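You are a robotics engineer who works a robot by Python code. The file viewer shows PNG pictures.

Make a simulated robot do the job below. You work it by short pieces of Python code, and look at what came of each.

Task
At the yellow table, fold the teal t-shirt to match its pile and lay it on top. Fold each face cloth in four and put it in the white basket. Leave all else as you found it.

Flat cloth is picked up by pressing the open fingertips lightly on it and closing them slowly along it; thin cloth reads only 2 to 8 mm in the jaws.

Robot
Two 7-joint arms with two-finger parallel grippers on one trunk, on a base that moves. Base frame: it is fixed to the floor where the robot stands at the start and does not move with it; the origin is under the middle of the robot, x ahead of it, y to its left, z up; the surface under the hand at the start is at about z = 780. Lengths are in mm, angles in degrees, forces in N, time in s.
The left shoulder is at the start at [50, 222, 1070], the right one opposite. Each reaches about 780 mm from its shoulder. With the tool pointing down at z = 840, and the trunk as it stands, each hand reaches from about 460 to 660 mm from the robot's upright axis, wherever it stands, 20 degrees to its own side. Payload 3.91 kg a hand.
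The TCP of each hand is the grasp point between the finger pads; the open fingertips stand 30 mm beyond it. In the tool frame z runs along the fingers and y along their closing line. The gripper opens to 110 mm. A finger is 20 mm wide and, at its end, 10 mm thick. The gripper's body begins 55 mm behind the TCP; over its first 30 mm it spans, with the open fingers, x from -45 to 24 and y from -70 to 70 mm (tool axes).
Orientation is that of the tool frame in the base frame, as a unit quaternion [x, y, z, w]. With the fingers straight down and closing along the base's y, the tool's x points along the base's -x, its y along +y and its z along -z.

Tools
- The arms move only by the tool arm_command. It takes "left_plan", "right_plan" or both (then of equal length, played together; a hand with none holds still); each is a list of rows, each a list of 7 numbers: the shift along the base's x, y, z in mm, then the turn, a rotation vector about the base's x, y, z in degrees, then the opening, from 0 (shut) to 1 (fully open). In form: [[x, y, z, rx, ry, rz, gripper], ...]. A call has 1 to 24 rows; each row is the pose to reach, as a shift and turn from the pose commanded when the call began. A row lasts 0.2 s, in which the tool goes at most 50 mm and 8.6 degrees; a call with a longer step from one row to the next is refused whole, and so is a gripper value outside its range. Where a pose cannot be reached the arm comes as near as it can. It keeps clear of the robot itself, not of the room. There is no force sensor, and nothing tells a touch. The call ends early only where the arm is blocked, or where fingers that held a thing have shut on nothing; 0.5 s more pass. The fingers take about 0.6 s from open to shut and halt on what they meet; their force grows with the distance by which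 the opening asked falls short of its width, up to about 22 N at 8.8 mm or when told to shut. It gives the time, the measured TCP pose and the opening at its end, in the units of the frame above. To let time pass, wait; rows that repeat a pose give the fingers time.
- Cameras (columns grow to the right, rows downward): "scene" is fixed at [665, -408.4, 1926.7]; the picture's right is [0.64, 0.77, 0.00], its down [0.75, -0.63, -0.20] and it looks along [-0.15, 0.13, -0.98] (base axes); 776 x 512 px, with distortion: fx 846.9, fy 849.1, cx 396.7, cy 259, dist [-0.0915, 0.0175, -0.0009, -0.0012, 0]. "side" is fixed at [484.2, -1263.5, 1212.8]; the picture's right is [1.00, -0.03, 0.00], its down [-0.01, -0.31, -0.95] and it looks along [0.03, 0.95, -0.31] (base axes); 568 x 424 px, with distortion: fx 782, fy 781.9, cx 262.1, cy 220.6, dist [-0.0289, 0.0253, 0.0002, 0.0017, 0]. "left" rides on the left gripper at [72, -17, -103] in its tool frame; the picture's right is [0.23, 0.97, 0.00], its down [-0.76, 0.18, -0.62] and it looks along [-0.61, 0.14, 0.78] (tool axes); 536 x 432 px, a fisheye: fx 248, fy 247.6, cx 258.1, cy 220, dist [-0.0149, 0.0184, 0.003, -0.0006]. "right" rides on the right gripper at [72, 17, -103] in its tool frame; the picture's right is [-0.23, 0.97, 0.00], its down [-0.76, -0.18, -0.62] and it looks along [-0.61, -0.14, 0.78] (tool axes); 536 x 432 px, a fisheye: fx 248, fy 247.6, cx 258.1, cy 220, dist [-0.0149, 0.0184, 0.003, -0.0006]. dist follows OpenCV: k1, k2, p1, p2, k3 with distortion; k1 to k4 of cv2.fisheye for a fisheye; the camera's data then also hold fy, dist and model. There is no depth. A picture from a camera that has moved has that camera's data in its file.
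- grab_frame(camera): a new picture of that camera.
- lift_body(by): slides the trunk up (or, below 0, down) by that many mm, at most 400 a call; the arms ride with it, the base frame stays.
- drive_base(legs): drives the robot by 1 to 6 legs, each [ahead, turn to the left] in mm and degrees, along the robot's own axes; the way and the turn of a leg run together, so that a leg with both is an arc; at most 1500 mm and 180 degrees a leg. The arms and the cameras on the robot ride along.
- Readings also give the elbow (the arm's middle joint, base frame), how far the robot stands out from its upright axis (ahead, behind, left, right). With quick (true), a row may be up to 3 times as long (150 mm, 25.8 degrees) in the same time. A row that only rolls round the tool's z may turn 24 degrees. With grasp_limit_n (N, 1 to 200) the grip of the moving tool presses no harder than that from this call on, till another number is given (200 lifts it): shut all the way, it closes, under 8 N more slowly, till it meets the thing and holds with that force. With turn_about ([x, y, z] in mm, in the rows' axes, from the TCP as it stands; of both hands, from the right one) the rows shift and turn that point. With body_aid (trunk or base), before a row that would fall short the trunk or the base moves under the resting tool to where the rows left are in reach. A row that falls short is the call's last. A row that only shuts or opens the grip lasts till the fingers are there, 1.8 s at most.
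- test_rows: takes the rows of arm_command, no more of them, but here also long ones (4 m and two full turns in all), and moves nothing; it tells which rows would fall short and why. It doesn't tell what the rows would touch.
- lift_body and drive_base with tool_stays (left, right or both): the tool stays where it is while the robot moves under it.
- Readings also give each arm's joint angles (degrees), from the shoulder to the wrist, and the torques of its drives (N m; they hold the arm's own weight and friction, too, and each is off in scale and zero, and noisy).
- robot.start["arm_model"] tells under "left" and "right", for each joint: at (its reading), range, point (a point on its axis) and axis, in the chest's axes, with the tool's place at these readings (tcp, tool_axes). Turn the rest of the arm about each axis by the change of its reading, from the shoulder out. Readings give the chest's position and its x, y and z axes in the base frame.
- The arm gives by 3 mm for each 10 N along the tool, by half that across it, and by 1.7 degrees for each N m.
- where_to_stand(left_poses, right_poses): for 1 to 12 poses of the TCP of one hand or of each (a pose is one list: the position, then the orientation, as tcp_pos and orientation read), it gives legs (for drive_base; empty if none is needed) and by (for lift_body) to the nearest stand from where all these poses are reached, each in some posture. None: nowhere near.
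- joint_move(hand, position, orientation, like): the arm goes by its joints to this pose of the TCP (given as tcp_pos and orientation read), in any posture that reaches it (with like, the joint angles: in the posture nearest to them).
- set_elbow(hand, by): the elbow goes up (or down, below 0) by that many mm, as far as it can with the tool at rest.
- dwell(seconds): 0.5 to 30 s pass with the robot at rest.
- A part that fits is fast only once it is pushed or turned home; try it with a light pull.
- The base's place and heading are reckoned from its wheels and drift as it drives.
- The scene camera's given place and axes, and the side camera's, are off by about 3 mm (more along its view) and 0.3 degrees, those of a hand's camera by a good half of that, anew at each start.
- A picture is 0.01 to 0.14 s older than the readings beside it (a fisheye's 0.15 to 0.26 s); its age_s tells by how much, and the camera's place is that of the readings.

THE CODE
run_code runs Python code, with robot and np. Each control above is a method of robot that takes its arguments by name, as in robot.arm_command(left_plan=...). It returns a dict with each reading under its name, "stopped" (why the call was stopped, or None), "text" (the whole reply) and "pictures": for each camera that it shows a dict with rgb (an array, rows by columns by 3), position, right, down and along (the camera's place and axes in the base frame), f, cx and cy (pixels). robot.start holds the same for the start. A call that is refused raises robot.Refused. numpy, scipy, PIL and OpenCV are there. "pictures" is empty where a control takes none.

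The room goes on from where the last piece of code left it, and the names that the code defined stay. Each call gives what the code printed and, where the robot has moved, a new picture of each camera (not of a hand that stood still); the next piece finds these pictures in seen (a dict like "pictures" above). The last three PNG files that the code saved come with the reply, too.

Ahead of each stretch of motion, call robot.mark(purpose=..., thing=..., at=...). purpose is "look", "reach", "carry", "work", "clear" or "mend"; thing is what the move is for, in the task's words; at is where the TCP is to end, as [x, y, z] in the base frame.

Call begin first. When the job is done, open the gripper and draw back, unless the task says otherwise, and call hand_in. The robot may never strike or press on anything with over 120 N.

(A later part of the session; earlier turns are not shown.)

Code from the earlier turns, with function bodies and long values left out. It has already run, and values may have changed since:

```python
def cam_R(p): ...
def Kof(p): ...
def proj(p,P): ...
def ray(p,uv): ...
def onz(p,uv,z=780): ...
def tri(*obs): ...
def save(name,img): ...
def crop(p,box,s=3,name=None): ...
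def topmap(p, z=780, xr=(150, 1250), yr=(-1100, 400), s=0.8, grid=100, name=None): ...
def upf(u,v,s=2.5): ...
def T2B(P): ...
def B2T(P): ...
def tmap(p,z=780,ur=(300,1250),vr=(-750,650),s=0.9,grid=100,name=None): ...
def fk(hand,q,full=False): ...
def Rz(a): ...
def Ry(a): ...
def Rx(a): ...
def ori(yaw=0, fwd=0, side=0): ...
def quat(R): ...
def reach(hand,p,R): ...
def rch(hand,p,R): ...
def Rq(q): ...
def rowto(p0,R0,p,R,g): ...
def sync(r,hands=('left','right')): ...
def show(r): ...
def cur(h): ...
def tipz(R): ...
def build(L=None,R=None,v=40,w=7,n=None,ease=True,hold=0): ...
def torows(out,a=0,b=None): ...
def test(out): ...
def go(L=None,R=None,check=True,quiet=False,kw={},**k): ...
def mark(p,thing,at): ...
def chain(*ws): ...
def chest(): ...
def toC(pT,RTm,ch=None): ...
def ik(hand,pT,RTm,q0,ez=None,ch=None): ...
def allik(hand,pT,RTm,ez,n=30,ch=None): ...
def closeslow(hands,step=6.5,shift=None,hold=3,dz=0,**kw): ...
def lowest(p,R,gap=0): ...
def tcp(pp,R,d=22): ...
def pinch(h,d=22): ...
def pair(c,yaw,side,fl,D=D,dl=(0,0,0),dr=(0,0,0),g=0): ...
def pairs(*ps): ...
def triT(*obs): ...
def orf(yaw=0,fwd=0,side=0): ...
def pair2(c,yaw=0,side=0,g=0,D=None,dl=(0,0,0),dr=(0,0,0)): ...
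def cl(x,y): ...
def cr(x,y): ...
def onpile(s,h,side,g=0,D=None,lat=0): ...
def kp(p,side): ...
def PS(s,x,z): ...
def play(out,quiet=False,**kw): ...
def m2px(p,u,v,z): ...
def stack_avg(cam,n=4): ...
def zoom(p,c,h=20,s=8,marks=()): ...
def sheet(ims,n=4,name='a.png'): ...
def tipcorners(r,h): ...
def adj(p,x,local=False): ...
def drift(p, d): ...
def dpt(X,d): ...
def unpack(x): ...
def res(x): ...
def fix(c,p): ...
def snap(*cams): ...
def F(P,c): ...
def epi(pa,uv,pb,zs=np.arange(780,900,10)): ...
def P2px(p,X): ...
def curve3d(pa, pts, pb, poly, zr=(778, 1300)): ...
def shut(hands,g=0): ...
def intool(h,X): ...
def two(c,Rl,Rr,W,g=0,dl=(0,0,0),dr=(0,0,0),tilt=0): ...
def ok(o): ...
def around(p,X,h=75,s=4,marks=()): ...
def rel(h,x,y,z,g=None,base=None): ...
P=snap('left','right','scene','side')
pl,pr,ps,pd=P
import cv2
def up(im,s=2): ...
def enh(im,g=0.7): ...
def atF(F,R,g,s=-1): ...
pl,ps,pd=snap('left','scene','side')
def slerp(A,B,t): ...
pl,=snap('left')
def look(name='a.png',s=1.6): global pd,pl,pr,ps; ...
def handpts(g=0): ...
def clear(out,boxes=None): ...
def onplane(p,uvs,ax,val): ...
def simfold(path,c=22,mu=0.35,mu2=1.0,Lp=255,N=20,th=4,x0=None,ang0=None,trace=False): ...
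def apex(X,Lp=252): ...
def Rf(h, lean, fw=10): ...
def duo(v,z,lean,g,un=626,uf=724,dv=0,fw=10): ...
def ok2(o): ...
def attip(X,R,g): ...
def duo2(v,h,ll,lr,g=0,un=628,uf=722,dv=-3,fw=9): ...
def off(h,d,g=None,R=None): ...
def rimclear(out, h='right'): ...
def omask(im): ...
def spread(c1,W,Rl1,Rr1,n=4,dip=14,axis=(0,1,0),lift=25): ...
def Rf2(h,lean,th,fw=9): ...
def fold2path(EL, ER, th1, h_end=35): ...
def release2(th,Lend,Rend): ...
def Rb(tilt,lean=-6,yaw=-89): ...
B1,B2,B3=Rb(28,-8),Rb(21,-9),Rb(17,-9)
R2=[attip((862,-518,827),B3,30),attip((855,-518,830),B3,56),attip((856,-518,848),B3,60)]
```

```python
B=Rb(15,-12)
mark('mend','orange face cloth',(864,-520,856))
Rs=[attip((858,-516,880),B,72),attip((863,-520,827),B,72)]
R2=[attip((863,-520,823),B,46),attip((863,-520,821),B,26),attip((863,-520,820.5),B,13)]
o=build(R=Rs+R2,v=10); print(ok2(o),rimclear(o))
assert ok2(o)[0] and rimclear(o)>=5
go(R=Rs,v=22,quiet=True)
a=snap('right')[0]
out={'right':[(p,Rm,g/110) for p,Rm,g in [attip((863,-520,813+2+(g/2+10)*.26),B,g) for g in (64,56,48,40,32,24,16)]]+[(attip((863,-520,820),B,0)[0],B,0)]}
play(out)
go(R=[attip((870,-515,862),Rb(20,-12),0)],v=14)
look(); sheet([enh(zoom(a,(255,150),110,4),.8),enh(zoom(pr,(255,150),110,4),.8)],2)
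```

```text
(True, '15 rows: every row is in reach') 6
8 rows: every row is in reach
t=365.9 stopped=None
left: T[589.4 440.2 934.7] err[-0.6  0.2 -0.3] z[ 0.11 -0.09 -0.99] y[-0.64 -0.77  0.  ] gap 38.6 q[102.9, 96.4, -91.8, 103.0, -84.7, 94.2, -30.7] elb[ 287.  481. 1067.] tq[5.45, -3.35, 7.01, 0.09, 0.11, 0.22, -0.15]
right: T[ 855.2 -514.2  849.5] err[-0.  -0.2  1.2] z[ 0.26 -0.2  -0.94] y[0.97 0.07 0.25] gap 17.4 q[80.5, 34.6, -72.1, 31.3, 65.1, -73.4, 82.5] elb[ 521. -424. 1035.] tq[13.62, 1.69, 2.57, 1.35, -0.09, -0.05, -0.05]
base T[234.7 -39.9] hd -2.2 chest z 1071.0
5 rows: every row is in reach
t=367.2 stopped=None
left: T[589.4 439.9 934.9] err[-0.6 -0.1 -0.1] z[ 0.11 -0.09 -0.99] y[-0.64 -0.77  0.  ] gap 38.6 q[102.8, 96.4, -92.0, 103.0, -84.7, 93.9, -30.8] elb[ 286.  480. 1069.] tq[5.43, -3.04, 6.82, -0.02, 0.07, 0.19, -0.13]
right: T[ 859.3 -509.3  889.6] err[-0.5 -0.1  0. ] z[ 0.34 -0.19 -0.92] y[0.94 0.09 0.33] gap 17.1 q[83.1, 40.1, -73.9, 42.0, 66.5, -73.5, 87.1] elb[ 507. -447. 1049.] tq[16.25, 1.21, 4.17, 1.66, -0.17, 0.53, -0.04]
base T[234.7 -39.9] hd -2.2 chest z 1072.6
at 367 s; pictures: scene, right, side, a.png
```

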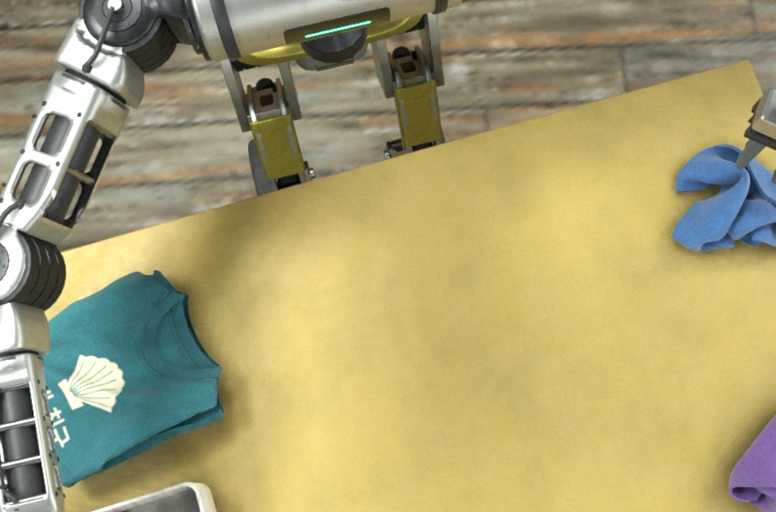

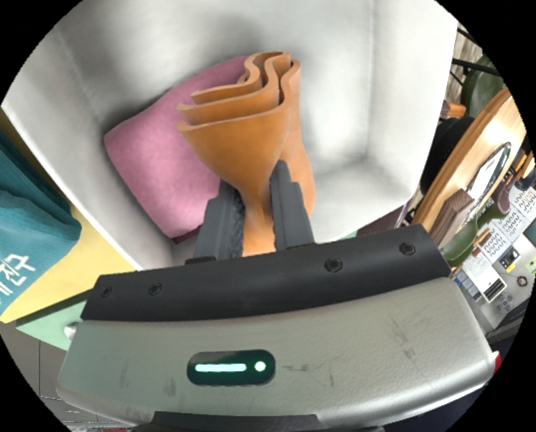

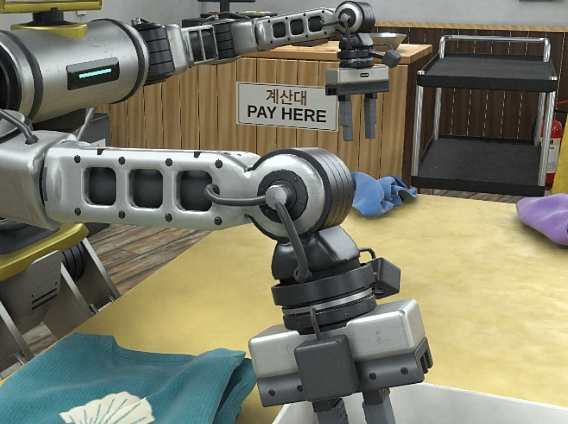

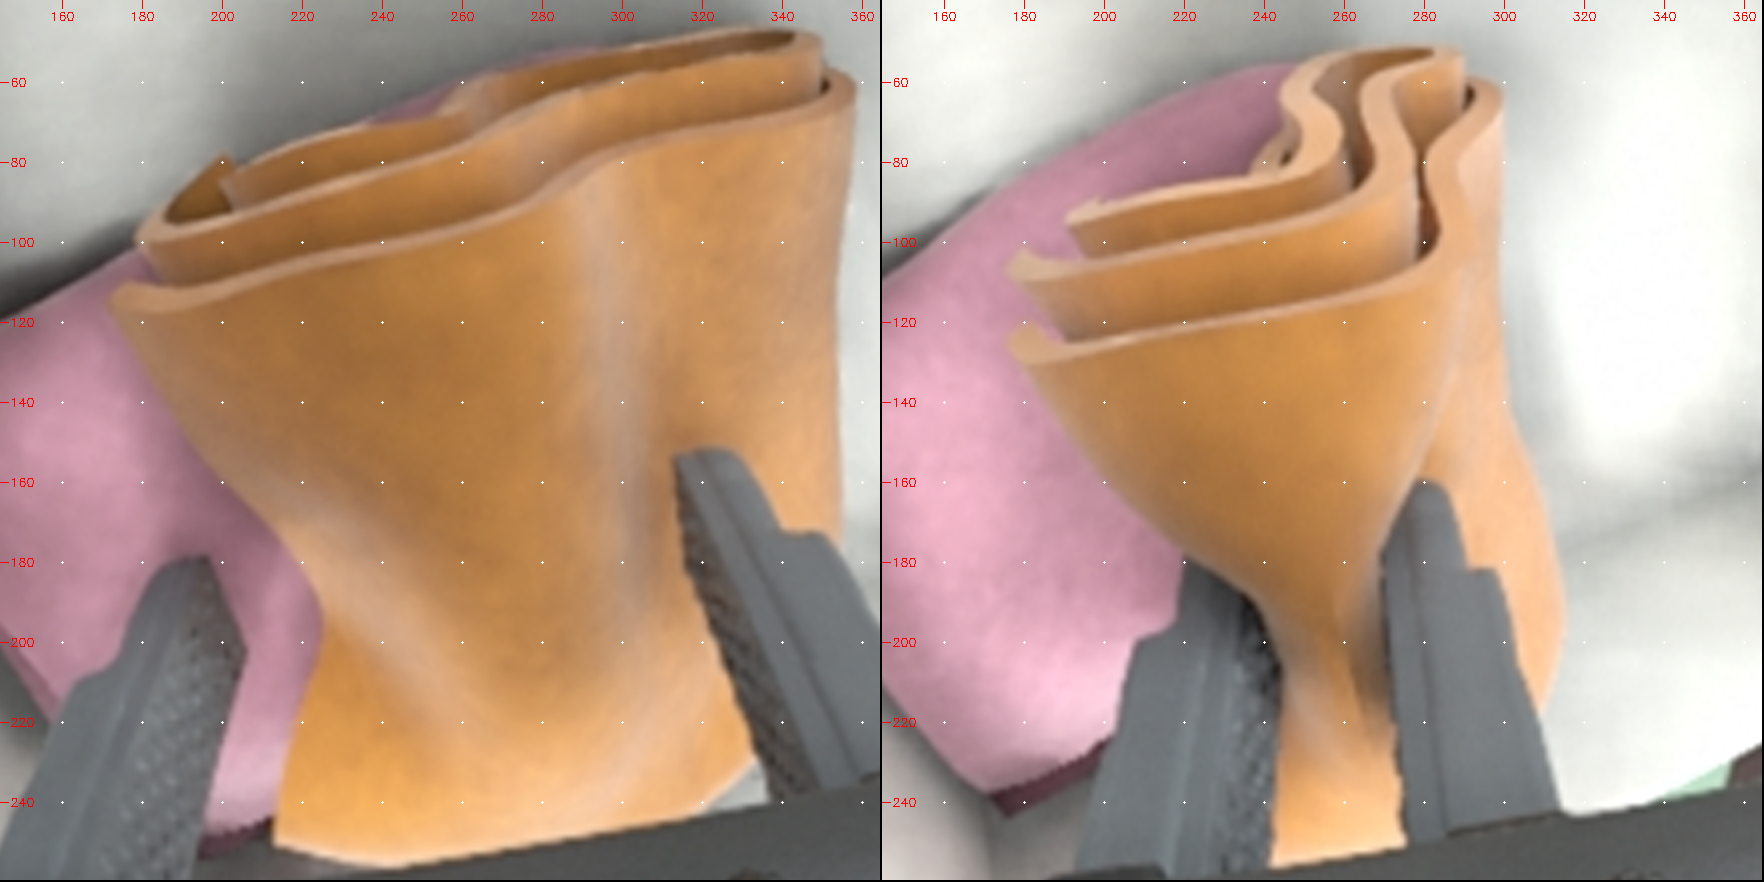

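```python
Rs=[attip((880,-490,905),Rb(22,-8,-45),0),attip((890,-465,915),Rb(26,-6,0),0),attip((898,-445,905),Rb(31,-6,45),0),attip((905,-430,872),Rb(35,-5,91),0)]
B=Rb(37,-5,91)
R2=[attip((912,-429,838),B,0),attip((940,-428,814),B,0),attip((950,-428,824),B,50)]
o=build(R=Rs+R2); print(ok2(o),rimclear(o))
assert ok2(o)[0] and rimclear(o)>=5
mark('mend','orange face cloth',R2[1][0])
go(R=Rs,v=25,w=7.5)
look(); save('a.png',enh(cv2.resize(pr['rgb'],None,fx=2.4,fy=2.4,interpolation=cv2.INTER_CUBIC),.85))
```

```text
(True, '31 rows: every row is in reach') 15
26 rows: every row is in reach
t=373.1 stopped=None
left: T[589.5 440.  934.9] err[-0.5 -0.  -0.1] z[ 0.11 -0.09 -0.99] y[-0.64 -0.77  0.  ] gap 38.6 q[104.1, 96.4, -92.9, 103.0, -84.8, 94.3, -30.7] elb[ 287.  481. 1067.] tq[5.42, -3.4, 6.69, 0.07, 0.03, 0.17, -0.14]
right: T[ 887.4 -428.4  895.8] err[-0.3 -0.6 -0.7] z[ 0.57 -0.07 -0.82] y[-0.82 -0.07 -0.57] gap 15.9 q[83.6, 44.1, -81.9, 59.9, 70.4, -58.1, -75.3] elb[ 494. -463. 1049.] tq[15.07, 0.34, 5.57, 0.46, -0.4, 0.7, -0.23]
base T[234.7 -39.9] hd -2.2 chest z 1071.2
at 373 s; pictures: scene, right, side, a.png
```

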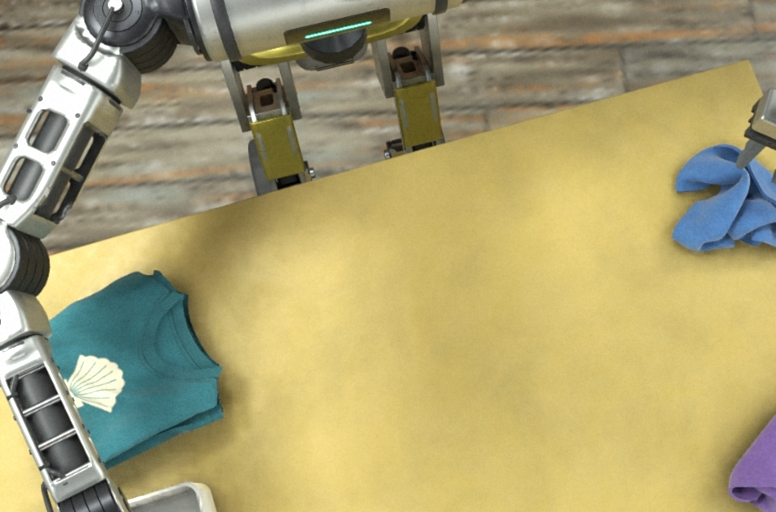

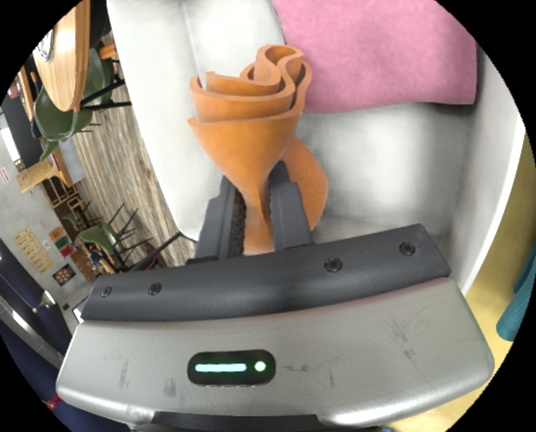

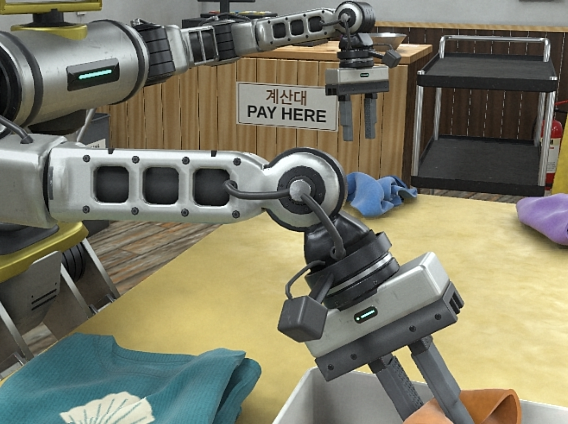

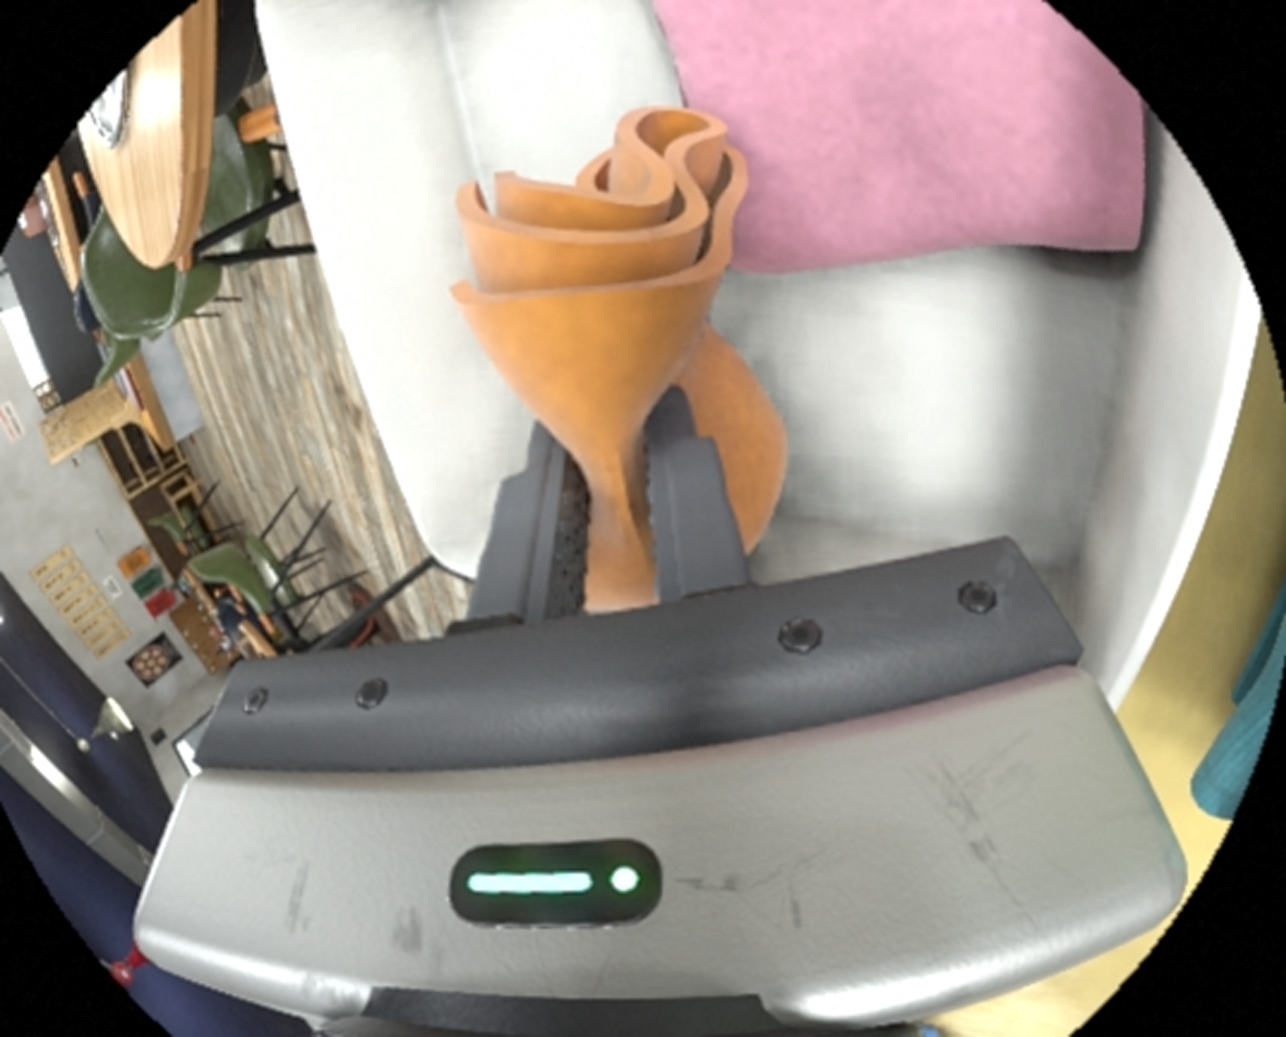

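```python
Rs=[attip((880,-429,858),Rb(21,-5,91),0),attip((902,-429,838),Rb(28,-5,91),0),attip((926,-428,824),Rb(34,-5,91),0),attip((941,-428,815),B,0)]
o=build(R=Rs); print(ok2(o),rimclear(o))
assert ok2(o)[0] and rimclear(o)>=5
go(R=Rs,v=12,w=4)
look(); save('a.png',enh(cv2.resize(pr['rgb'],None,fx=2.4,fy=2.4,interpolation=cv2.INTER_CUBIC),.85))
```

```text
(True, '6 rows: every row is in reach') 23
11 rows: every row is in reach
t=376.0 stopped=None
left: T[589.3 440.1 934.9] err[-0.7  0.1 -0.1] z[ 0.11 -0.09 -0.99] y[-0.64 -0.77  0.  ] gap 38.6 q[104.1, 96.4, -92.8, 103.0, -84.8, 94.4, -30.7] elb[ 287.  481. 1066.] tq[5.15, -3.69, 6.71, 0.02, 0.06, 0.2, -0.14]
right: T[ 922.  -426.3  839.6] err[-0.9 -0.4  0.7] z[ 0.6  -0.07 -0.8 ] y[-0.8  -0.07 -0.6 ] gap 15.7 q[79.0, 34.2, -82.6, 42.1, 72.9, -48.0, -82.5] elb[ 522. -422. 1024.] tq[15.38, 0.78, 4.15, 0.26, -0.05, 0.75, -0.13]
base T[234.7 -39.9] hd -2.2 chest z 1070.4
at 376 s; pictures: scene, right, side, a.png
```

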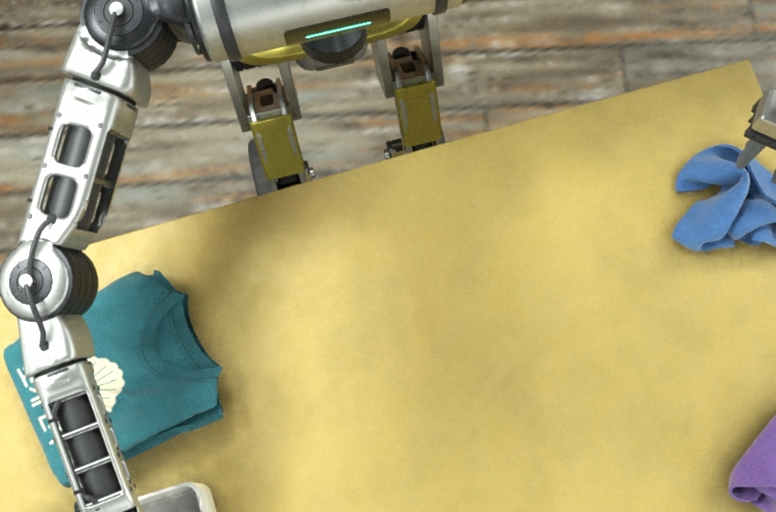

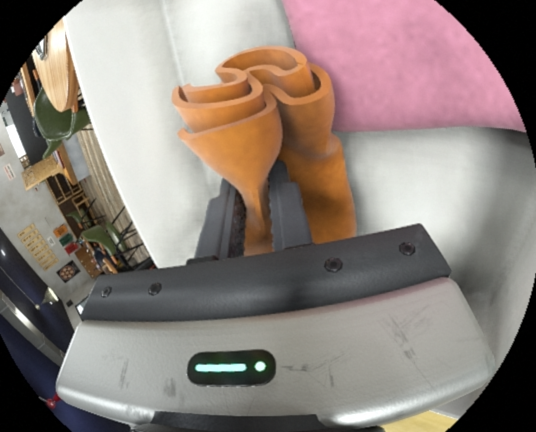

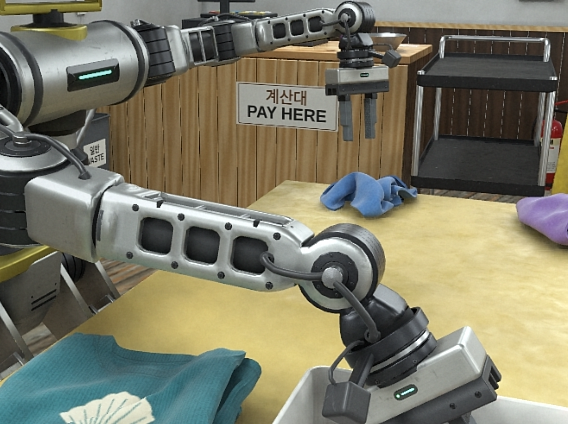

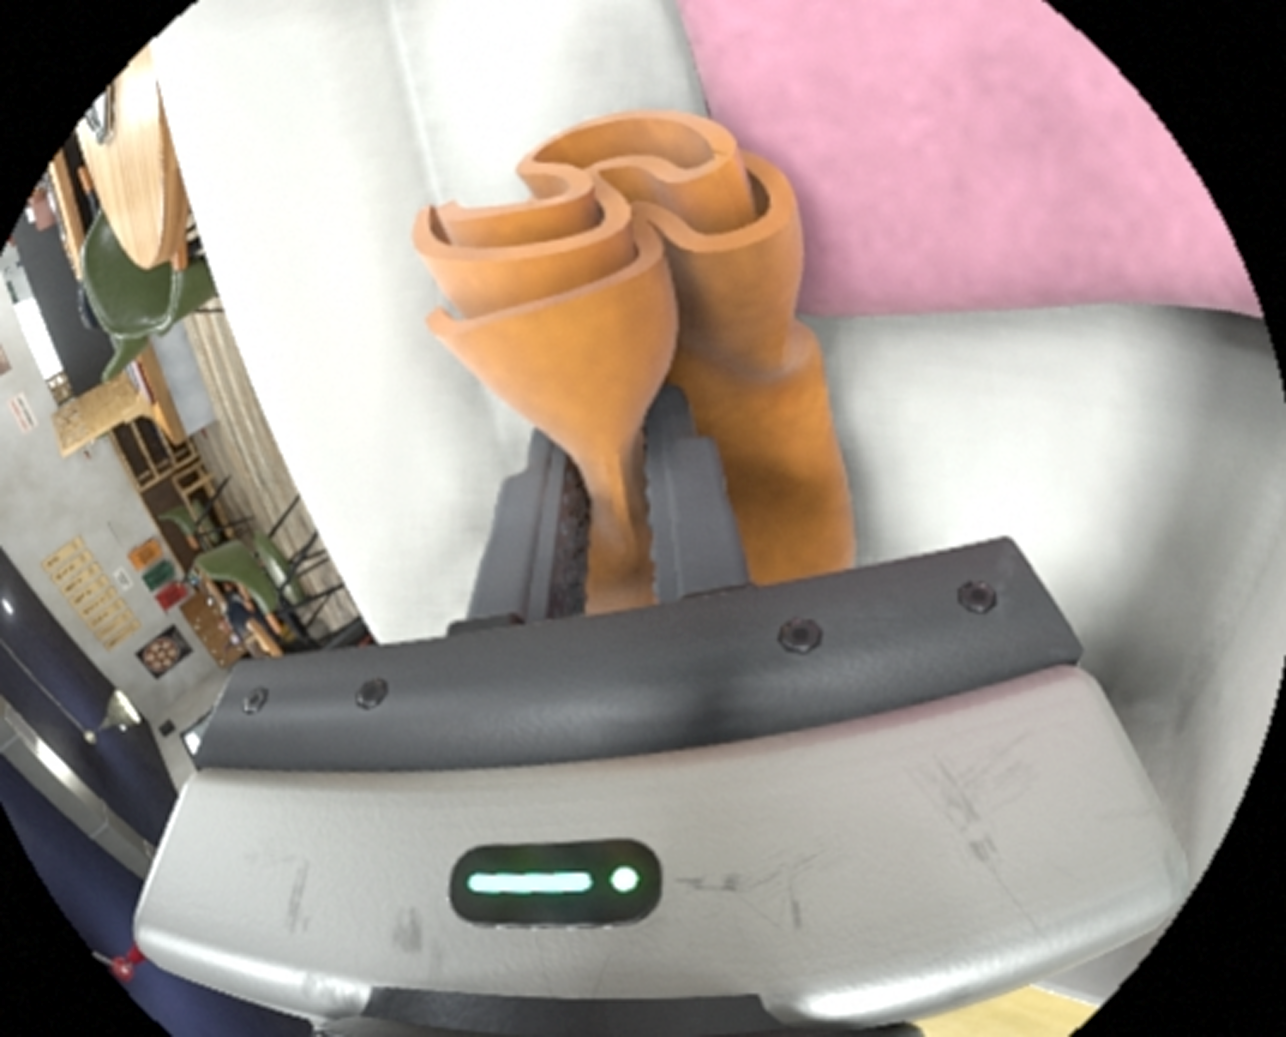

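```python
mark('clear','orange face cloth',(880,-440,960))
R2=[attip((946,-428,820),B,30),attip((954,-428,829),Rb(38,-5,91),52),attip((956,-428,846),Rb(38,-5,91),56)]
R3=[attip((940,-430,885),Rb(35,-5,91),56),attip((900,-435,925),Rb(25,-5,80),50)]
o=build(R=R2+R3); print(ok2(o),rimclear(o))
assert ok2(o)[0]
go(R=R2,n=7,ease=False,quiet=True)
go(R=R3,v=30)
look(); save('a.png',enh(cv2.resize(pr['rgb'],None,fx=2.4,fy=2.4,interpolation=cv2.INTER_CUBIC),.9)); save('b.png',tmap(pr,805,(740,1060),(-660,-320),2.4,50))
```

```text
(True, '6 rows: every row is in reach') 24
7 rows: every row is in reach
6 rows: every row is in reach
t=379.7 stopped=None
left: T[589.5 440.  934.9] err[-0.5  0.  -0.1] z[ 0.11 -0.09 -0.99] y[-0.64 -0.77  0.  ] gap 38.6 q[105.8, 96.4, -94.5, 103.0, -84.9, 94.5, -30.7] elb[ 287.  480. 1066.] tq[5.04, -3.67, 6.91, 0.26, 0.09, 0.2, -0.13]
right: T[ 886.9 -432.6  952.3] err[-0.4  0.   0.2] z[ 0.42 -0.08 -0.9 ] y[-0.89  0.13 -0.43] gap 50.5 q[92.6, 35.8, -82.2, 44.4, 77.0, -73.9, -74.3] elb[ 521. -429. 1085.] tq[16.42, 0.09, 4.14, 0.9, -0.19, 0.38, -0.08]
base T[234.7 -39.9] hd -2.2 chest z 1071.2
at 380 s; pictures: scene, right, side, a.png, b.png
```

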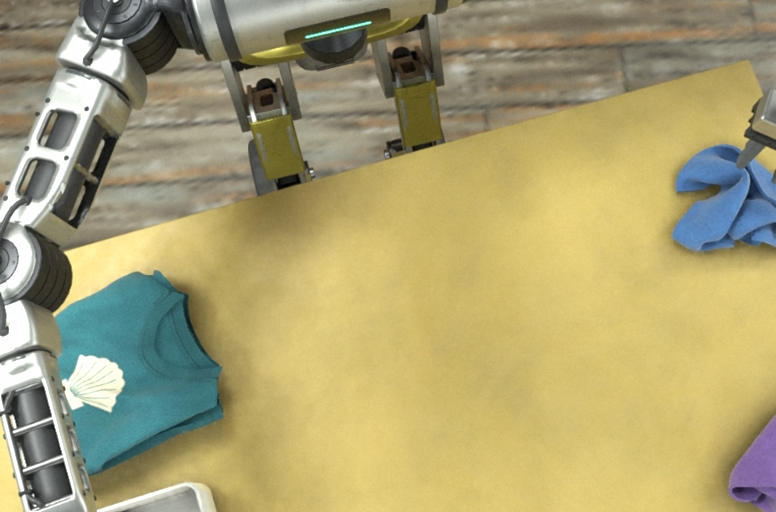

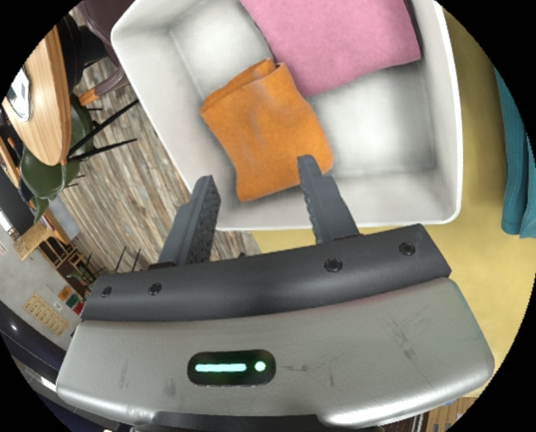

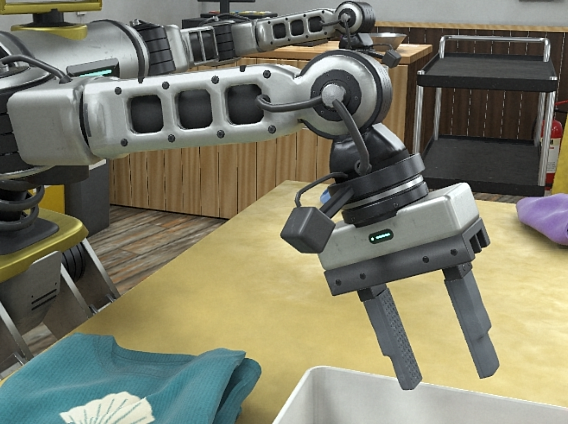

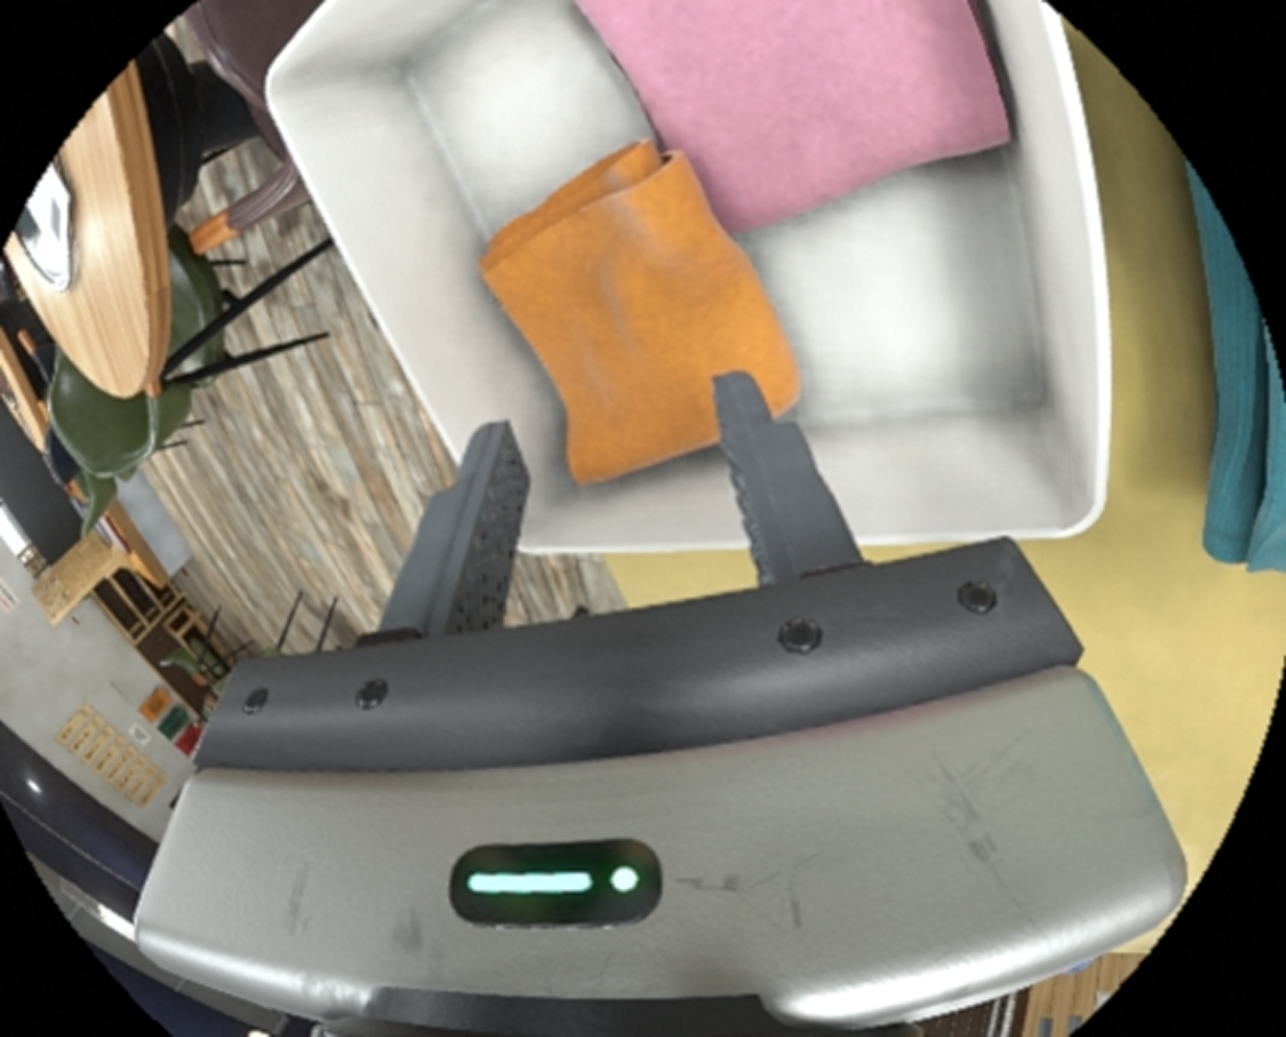

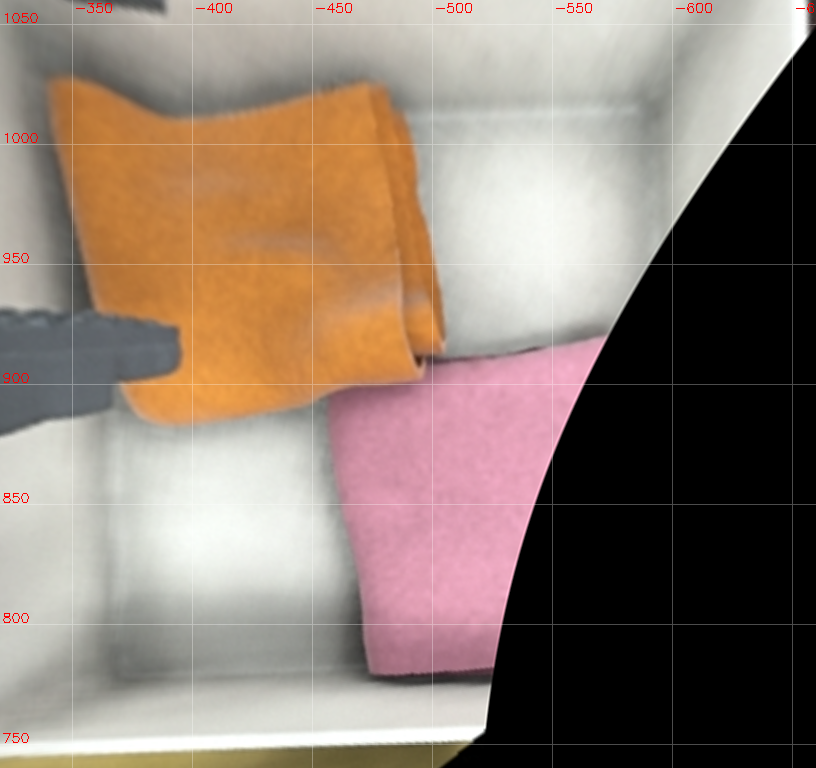

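```python
save('a.png',enh(zoom(pr,(262,125),82,7),0.75)); print(B2T(pr['position']))
```

```text
[ 814.99644256 -491.21982391 1040.03403987]
at 380 s; pictures: a.png
```

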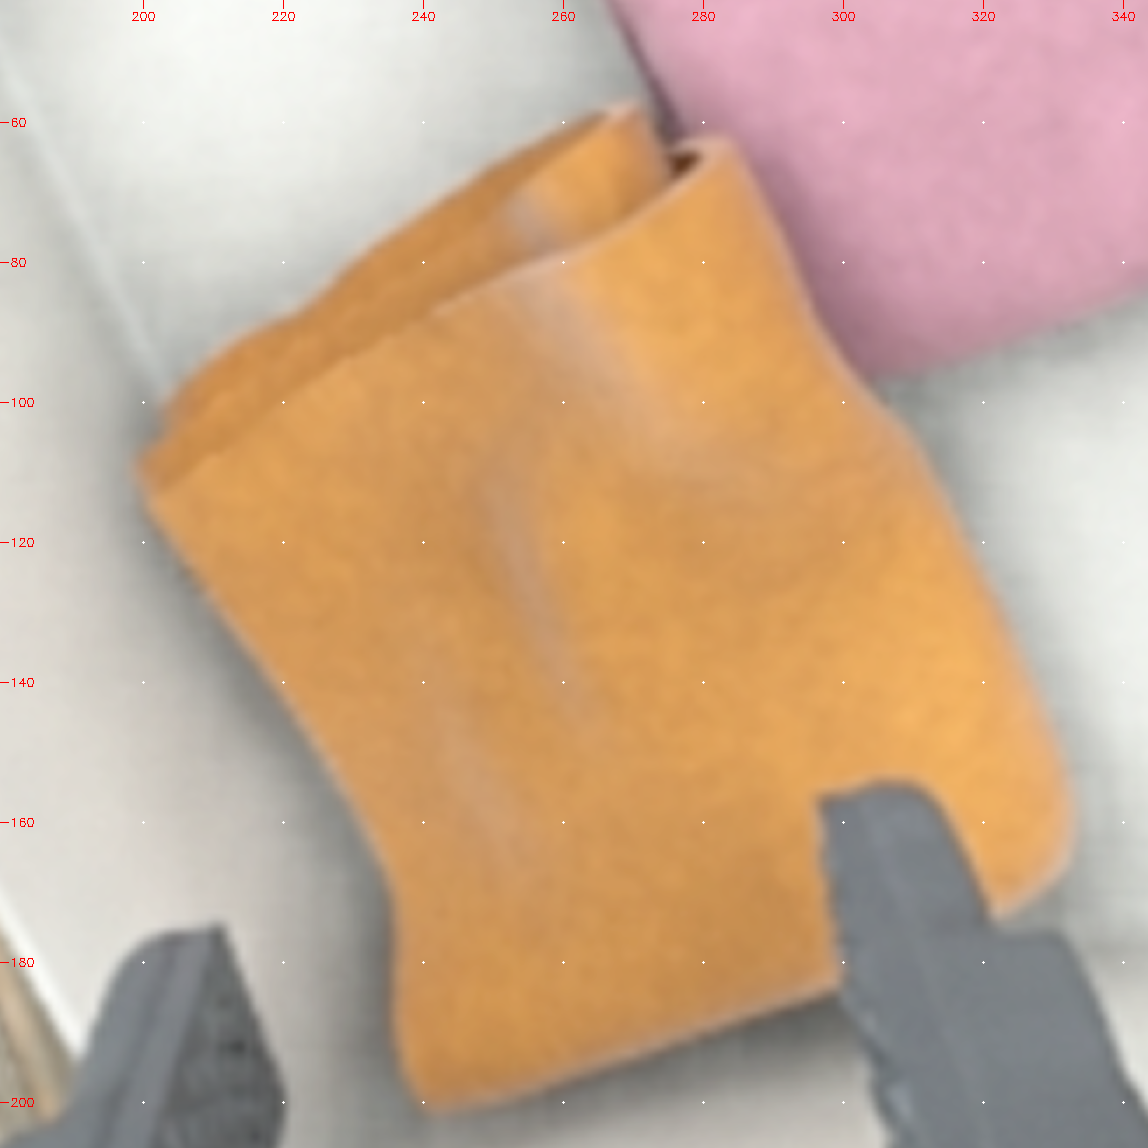

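```python
save('a.png',enh(zoom(pl,(185,125),65,9),0.75)); save('b.png',enh(zoom(pd,(390,192),32,16),0.75)); print(B2T(pl['position']))
```

```text
[ 644.51677822  414.71576069 1046.76766233]
at 380 s; pictures: a.png, b.png
```

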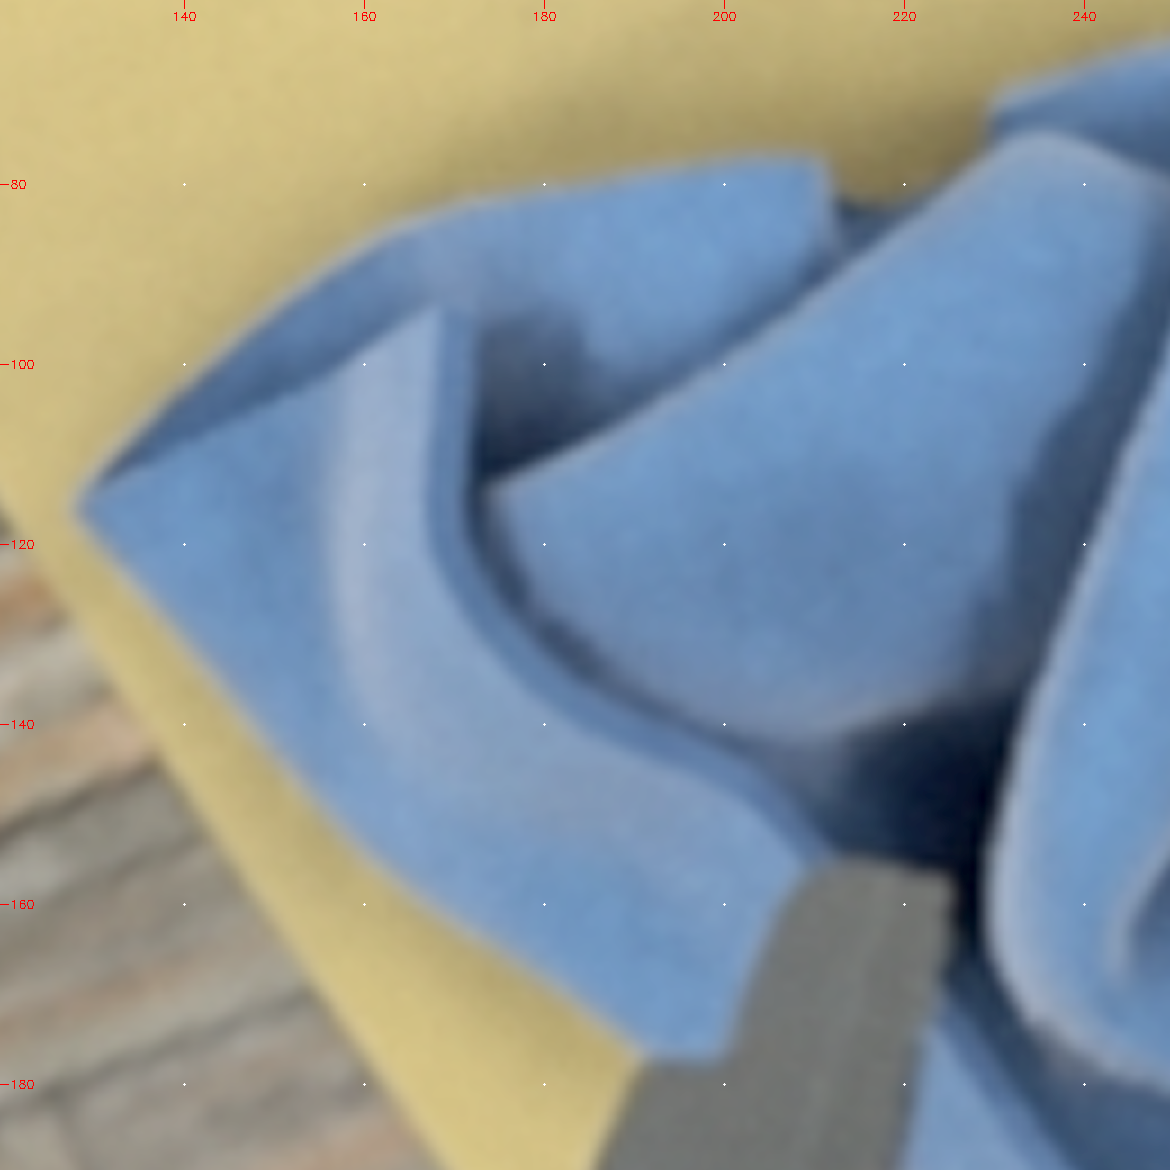

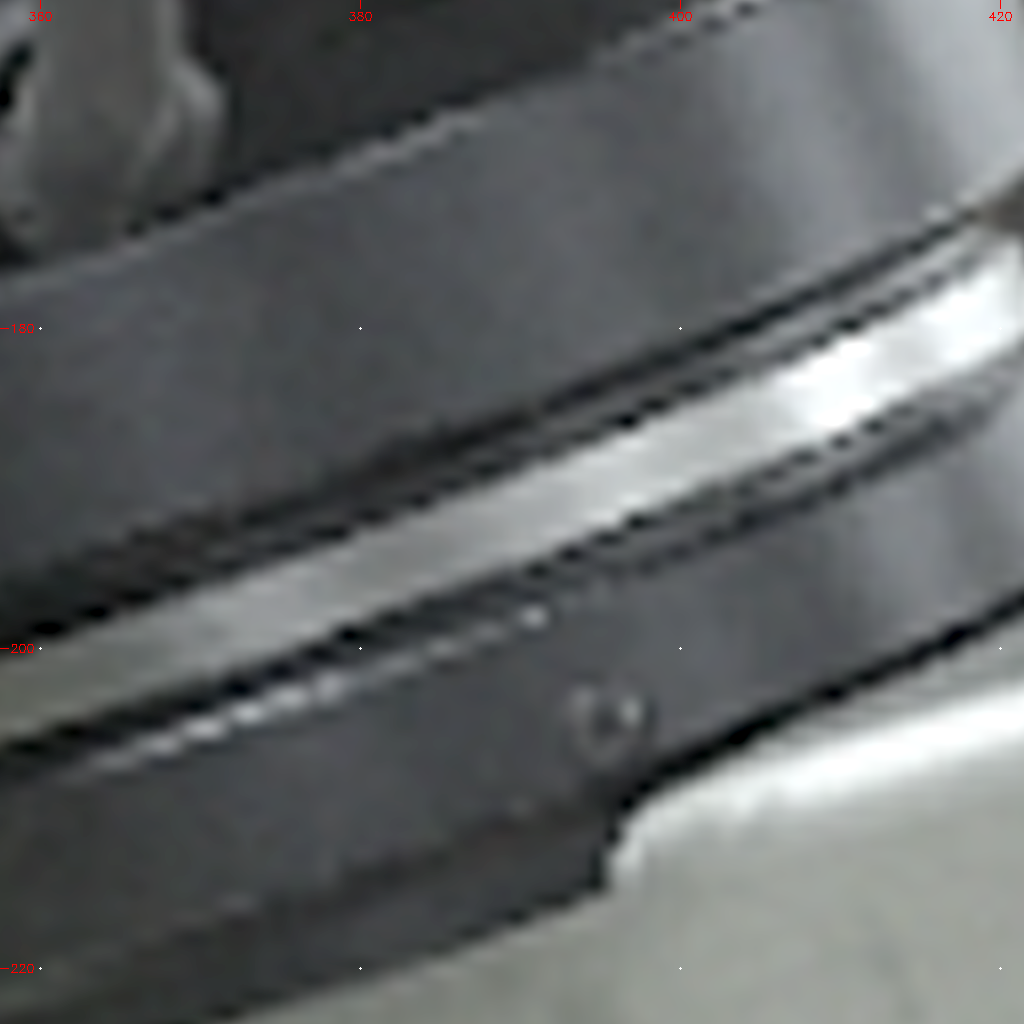

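```python
sd=P[3]
save('b.png',enh(zoom(sd,(398,190),24,24),0.7))
for uv in [(170,94),(156,101),(129,115),(170,120),(185,140),(165,84),(210,78)]:
    pts=[onplane(pl,[uv],2,z)[0] for z in (785,800,815,830,845)]
    print(uv,[(tuple(x.round().astype(int).tolist()),tuple(P2px(sd,x)[0].round(1).tolist())) for x in pts])
```

```text
(170, 94) [((681, 489, 785), (406.6, 198.7)), ((679, 484, 800), (405.5, 191.7)), ((676, 480, 815), (404.4, 184.5)), ((674, 476, 830), (403.4, 177.4)), ((672, 472, 845), (402.3, 170.1))]
(156, 101) [((683, 506, 785), (409.5, 196.5)), ((681, 501, 800), (408.3, 189.6)), ((679, 495, 815), (407.1, 182.7)), ((676, 490, 830), (405.9, 175.7)), ((674, 485, 845), (404.7, 168.6))]
(129, 115) [((688, 541, 785), (415.9, 192.1)), ((686, 534, 800), (414.4, 185.6)), ((683, 527, 815), (412.9, 179.0)), ((681, 520, 830), (411.4, 172.3)), ((678, 512, 845), (409.8, 165.6))]
(170, 120) [((656, 504, 785), (395.7, 195.4)), ((656, 498, 800), (395.3, 188.6)), ((655, 493, 815), (394.8, 181.7)), ((654, 488, 830), (394.3, 174.8)), ((654, 483, 845), (393.8, 167.8))]
(185, 140) [((628, 501, 785), (381.4, 194.2)), ((629, 496, 800), (381.7, 187.5)), ((630, 491, 815), (381.9, 180.8)), ((631, 486, 830), (382.2, 173.9)), ((632, 481, 845), (382.5, 167.0))]
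(165, 84) [((693, 488, 785), (412.9, 199.5)), ((690, 484, 800), (411.5, 192.4)), ((688, 479, 815), (410.1, 185.2)), ((685, 475, 830), (408.7, 178.0)), ((682, 471, 845), (407.3, 170.7))]
(210, 78) [((673, 444, 785), (397.6, 204.4)), ((671, 443, 800), (397.0, 196.9)), ((670, 441, 815), (396.4, 189.4)), ((668, 439, 830), (395.8, 181.7)), ((666, 437, 845), (395.2, 174.1))]
at 380 s; pictures: b.png
```

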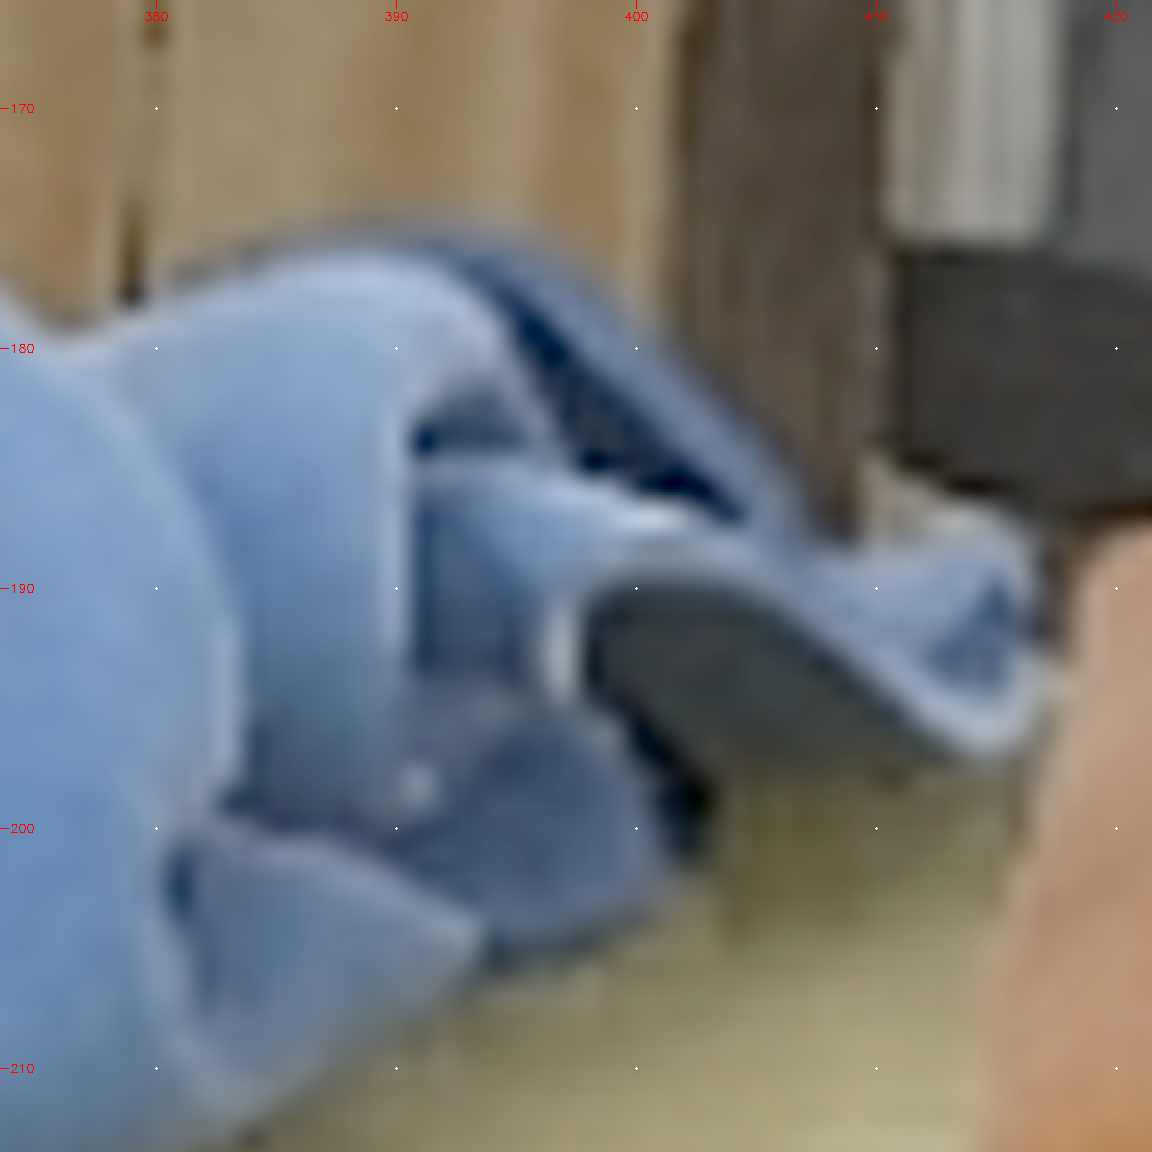

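```python
A=ori(172,0,0)
Ls=[attip((640,480,890),ori(160,-4,0),36),attip((664,497,846),A,36)]
B=ori(55,40,0)
Rs=[attip((790,-340,975),ori(68,25,0),42),attip((680,-180,985),B,40)]
o=build(Ls,Rs); print(clear(o))
mark('reach','blue face cloth',Ls[-1][0])
go(Ls,Rs,v=32,w=6)
look(); sheet([enh(zoom(pl,(258,160),70,6),.75),enh(zoom(pd,(395,185),28,15),.75)],2)
```

```text
{'left': {'tipz': 846, 'bodyz': 931, 'pile': 677, 'basket': 742}, 'right': {'tipz': 917, 'bodyz': 981, 'pile': 116, 'basket': 45}}
14 rows: every row is in reach
t=382.9 stopped=None
left: T[663.9 497.4 876. ] err[-0.1  0.4  0. ] z[-0. -0. -1.] y[-0.14 -0.99  0.  ] gap 35.7 q[96.1, 78.6, -98.5, 74.7, -88.1, 87.9, -10.2] elb[ 377.  467. 1076.] tq[8.6, -1.39, 6.55, 0.37, -0.08, 0.18, -0.12]
right: T[ 668.8 -196.  1007.8] err[-0.1 -0.2 -0.2] z[ 0.37  0.53 -0.77] y[-0.82  0.57  0.  ] gap 39.7 q[85.0, 59.4, -67.1, 117.7, 95.4, -67.8, 2.0] elb[ 433. -514. 1064.] tq[9.91, 0.09, 6.05, -0.75, 0.08, 0.58, -0.13]
base T[234.7 -39.9] hd -2.2 chest z 1071.0
at 383 s; pictures: scene, right, left, side, a.png
```

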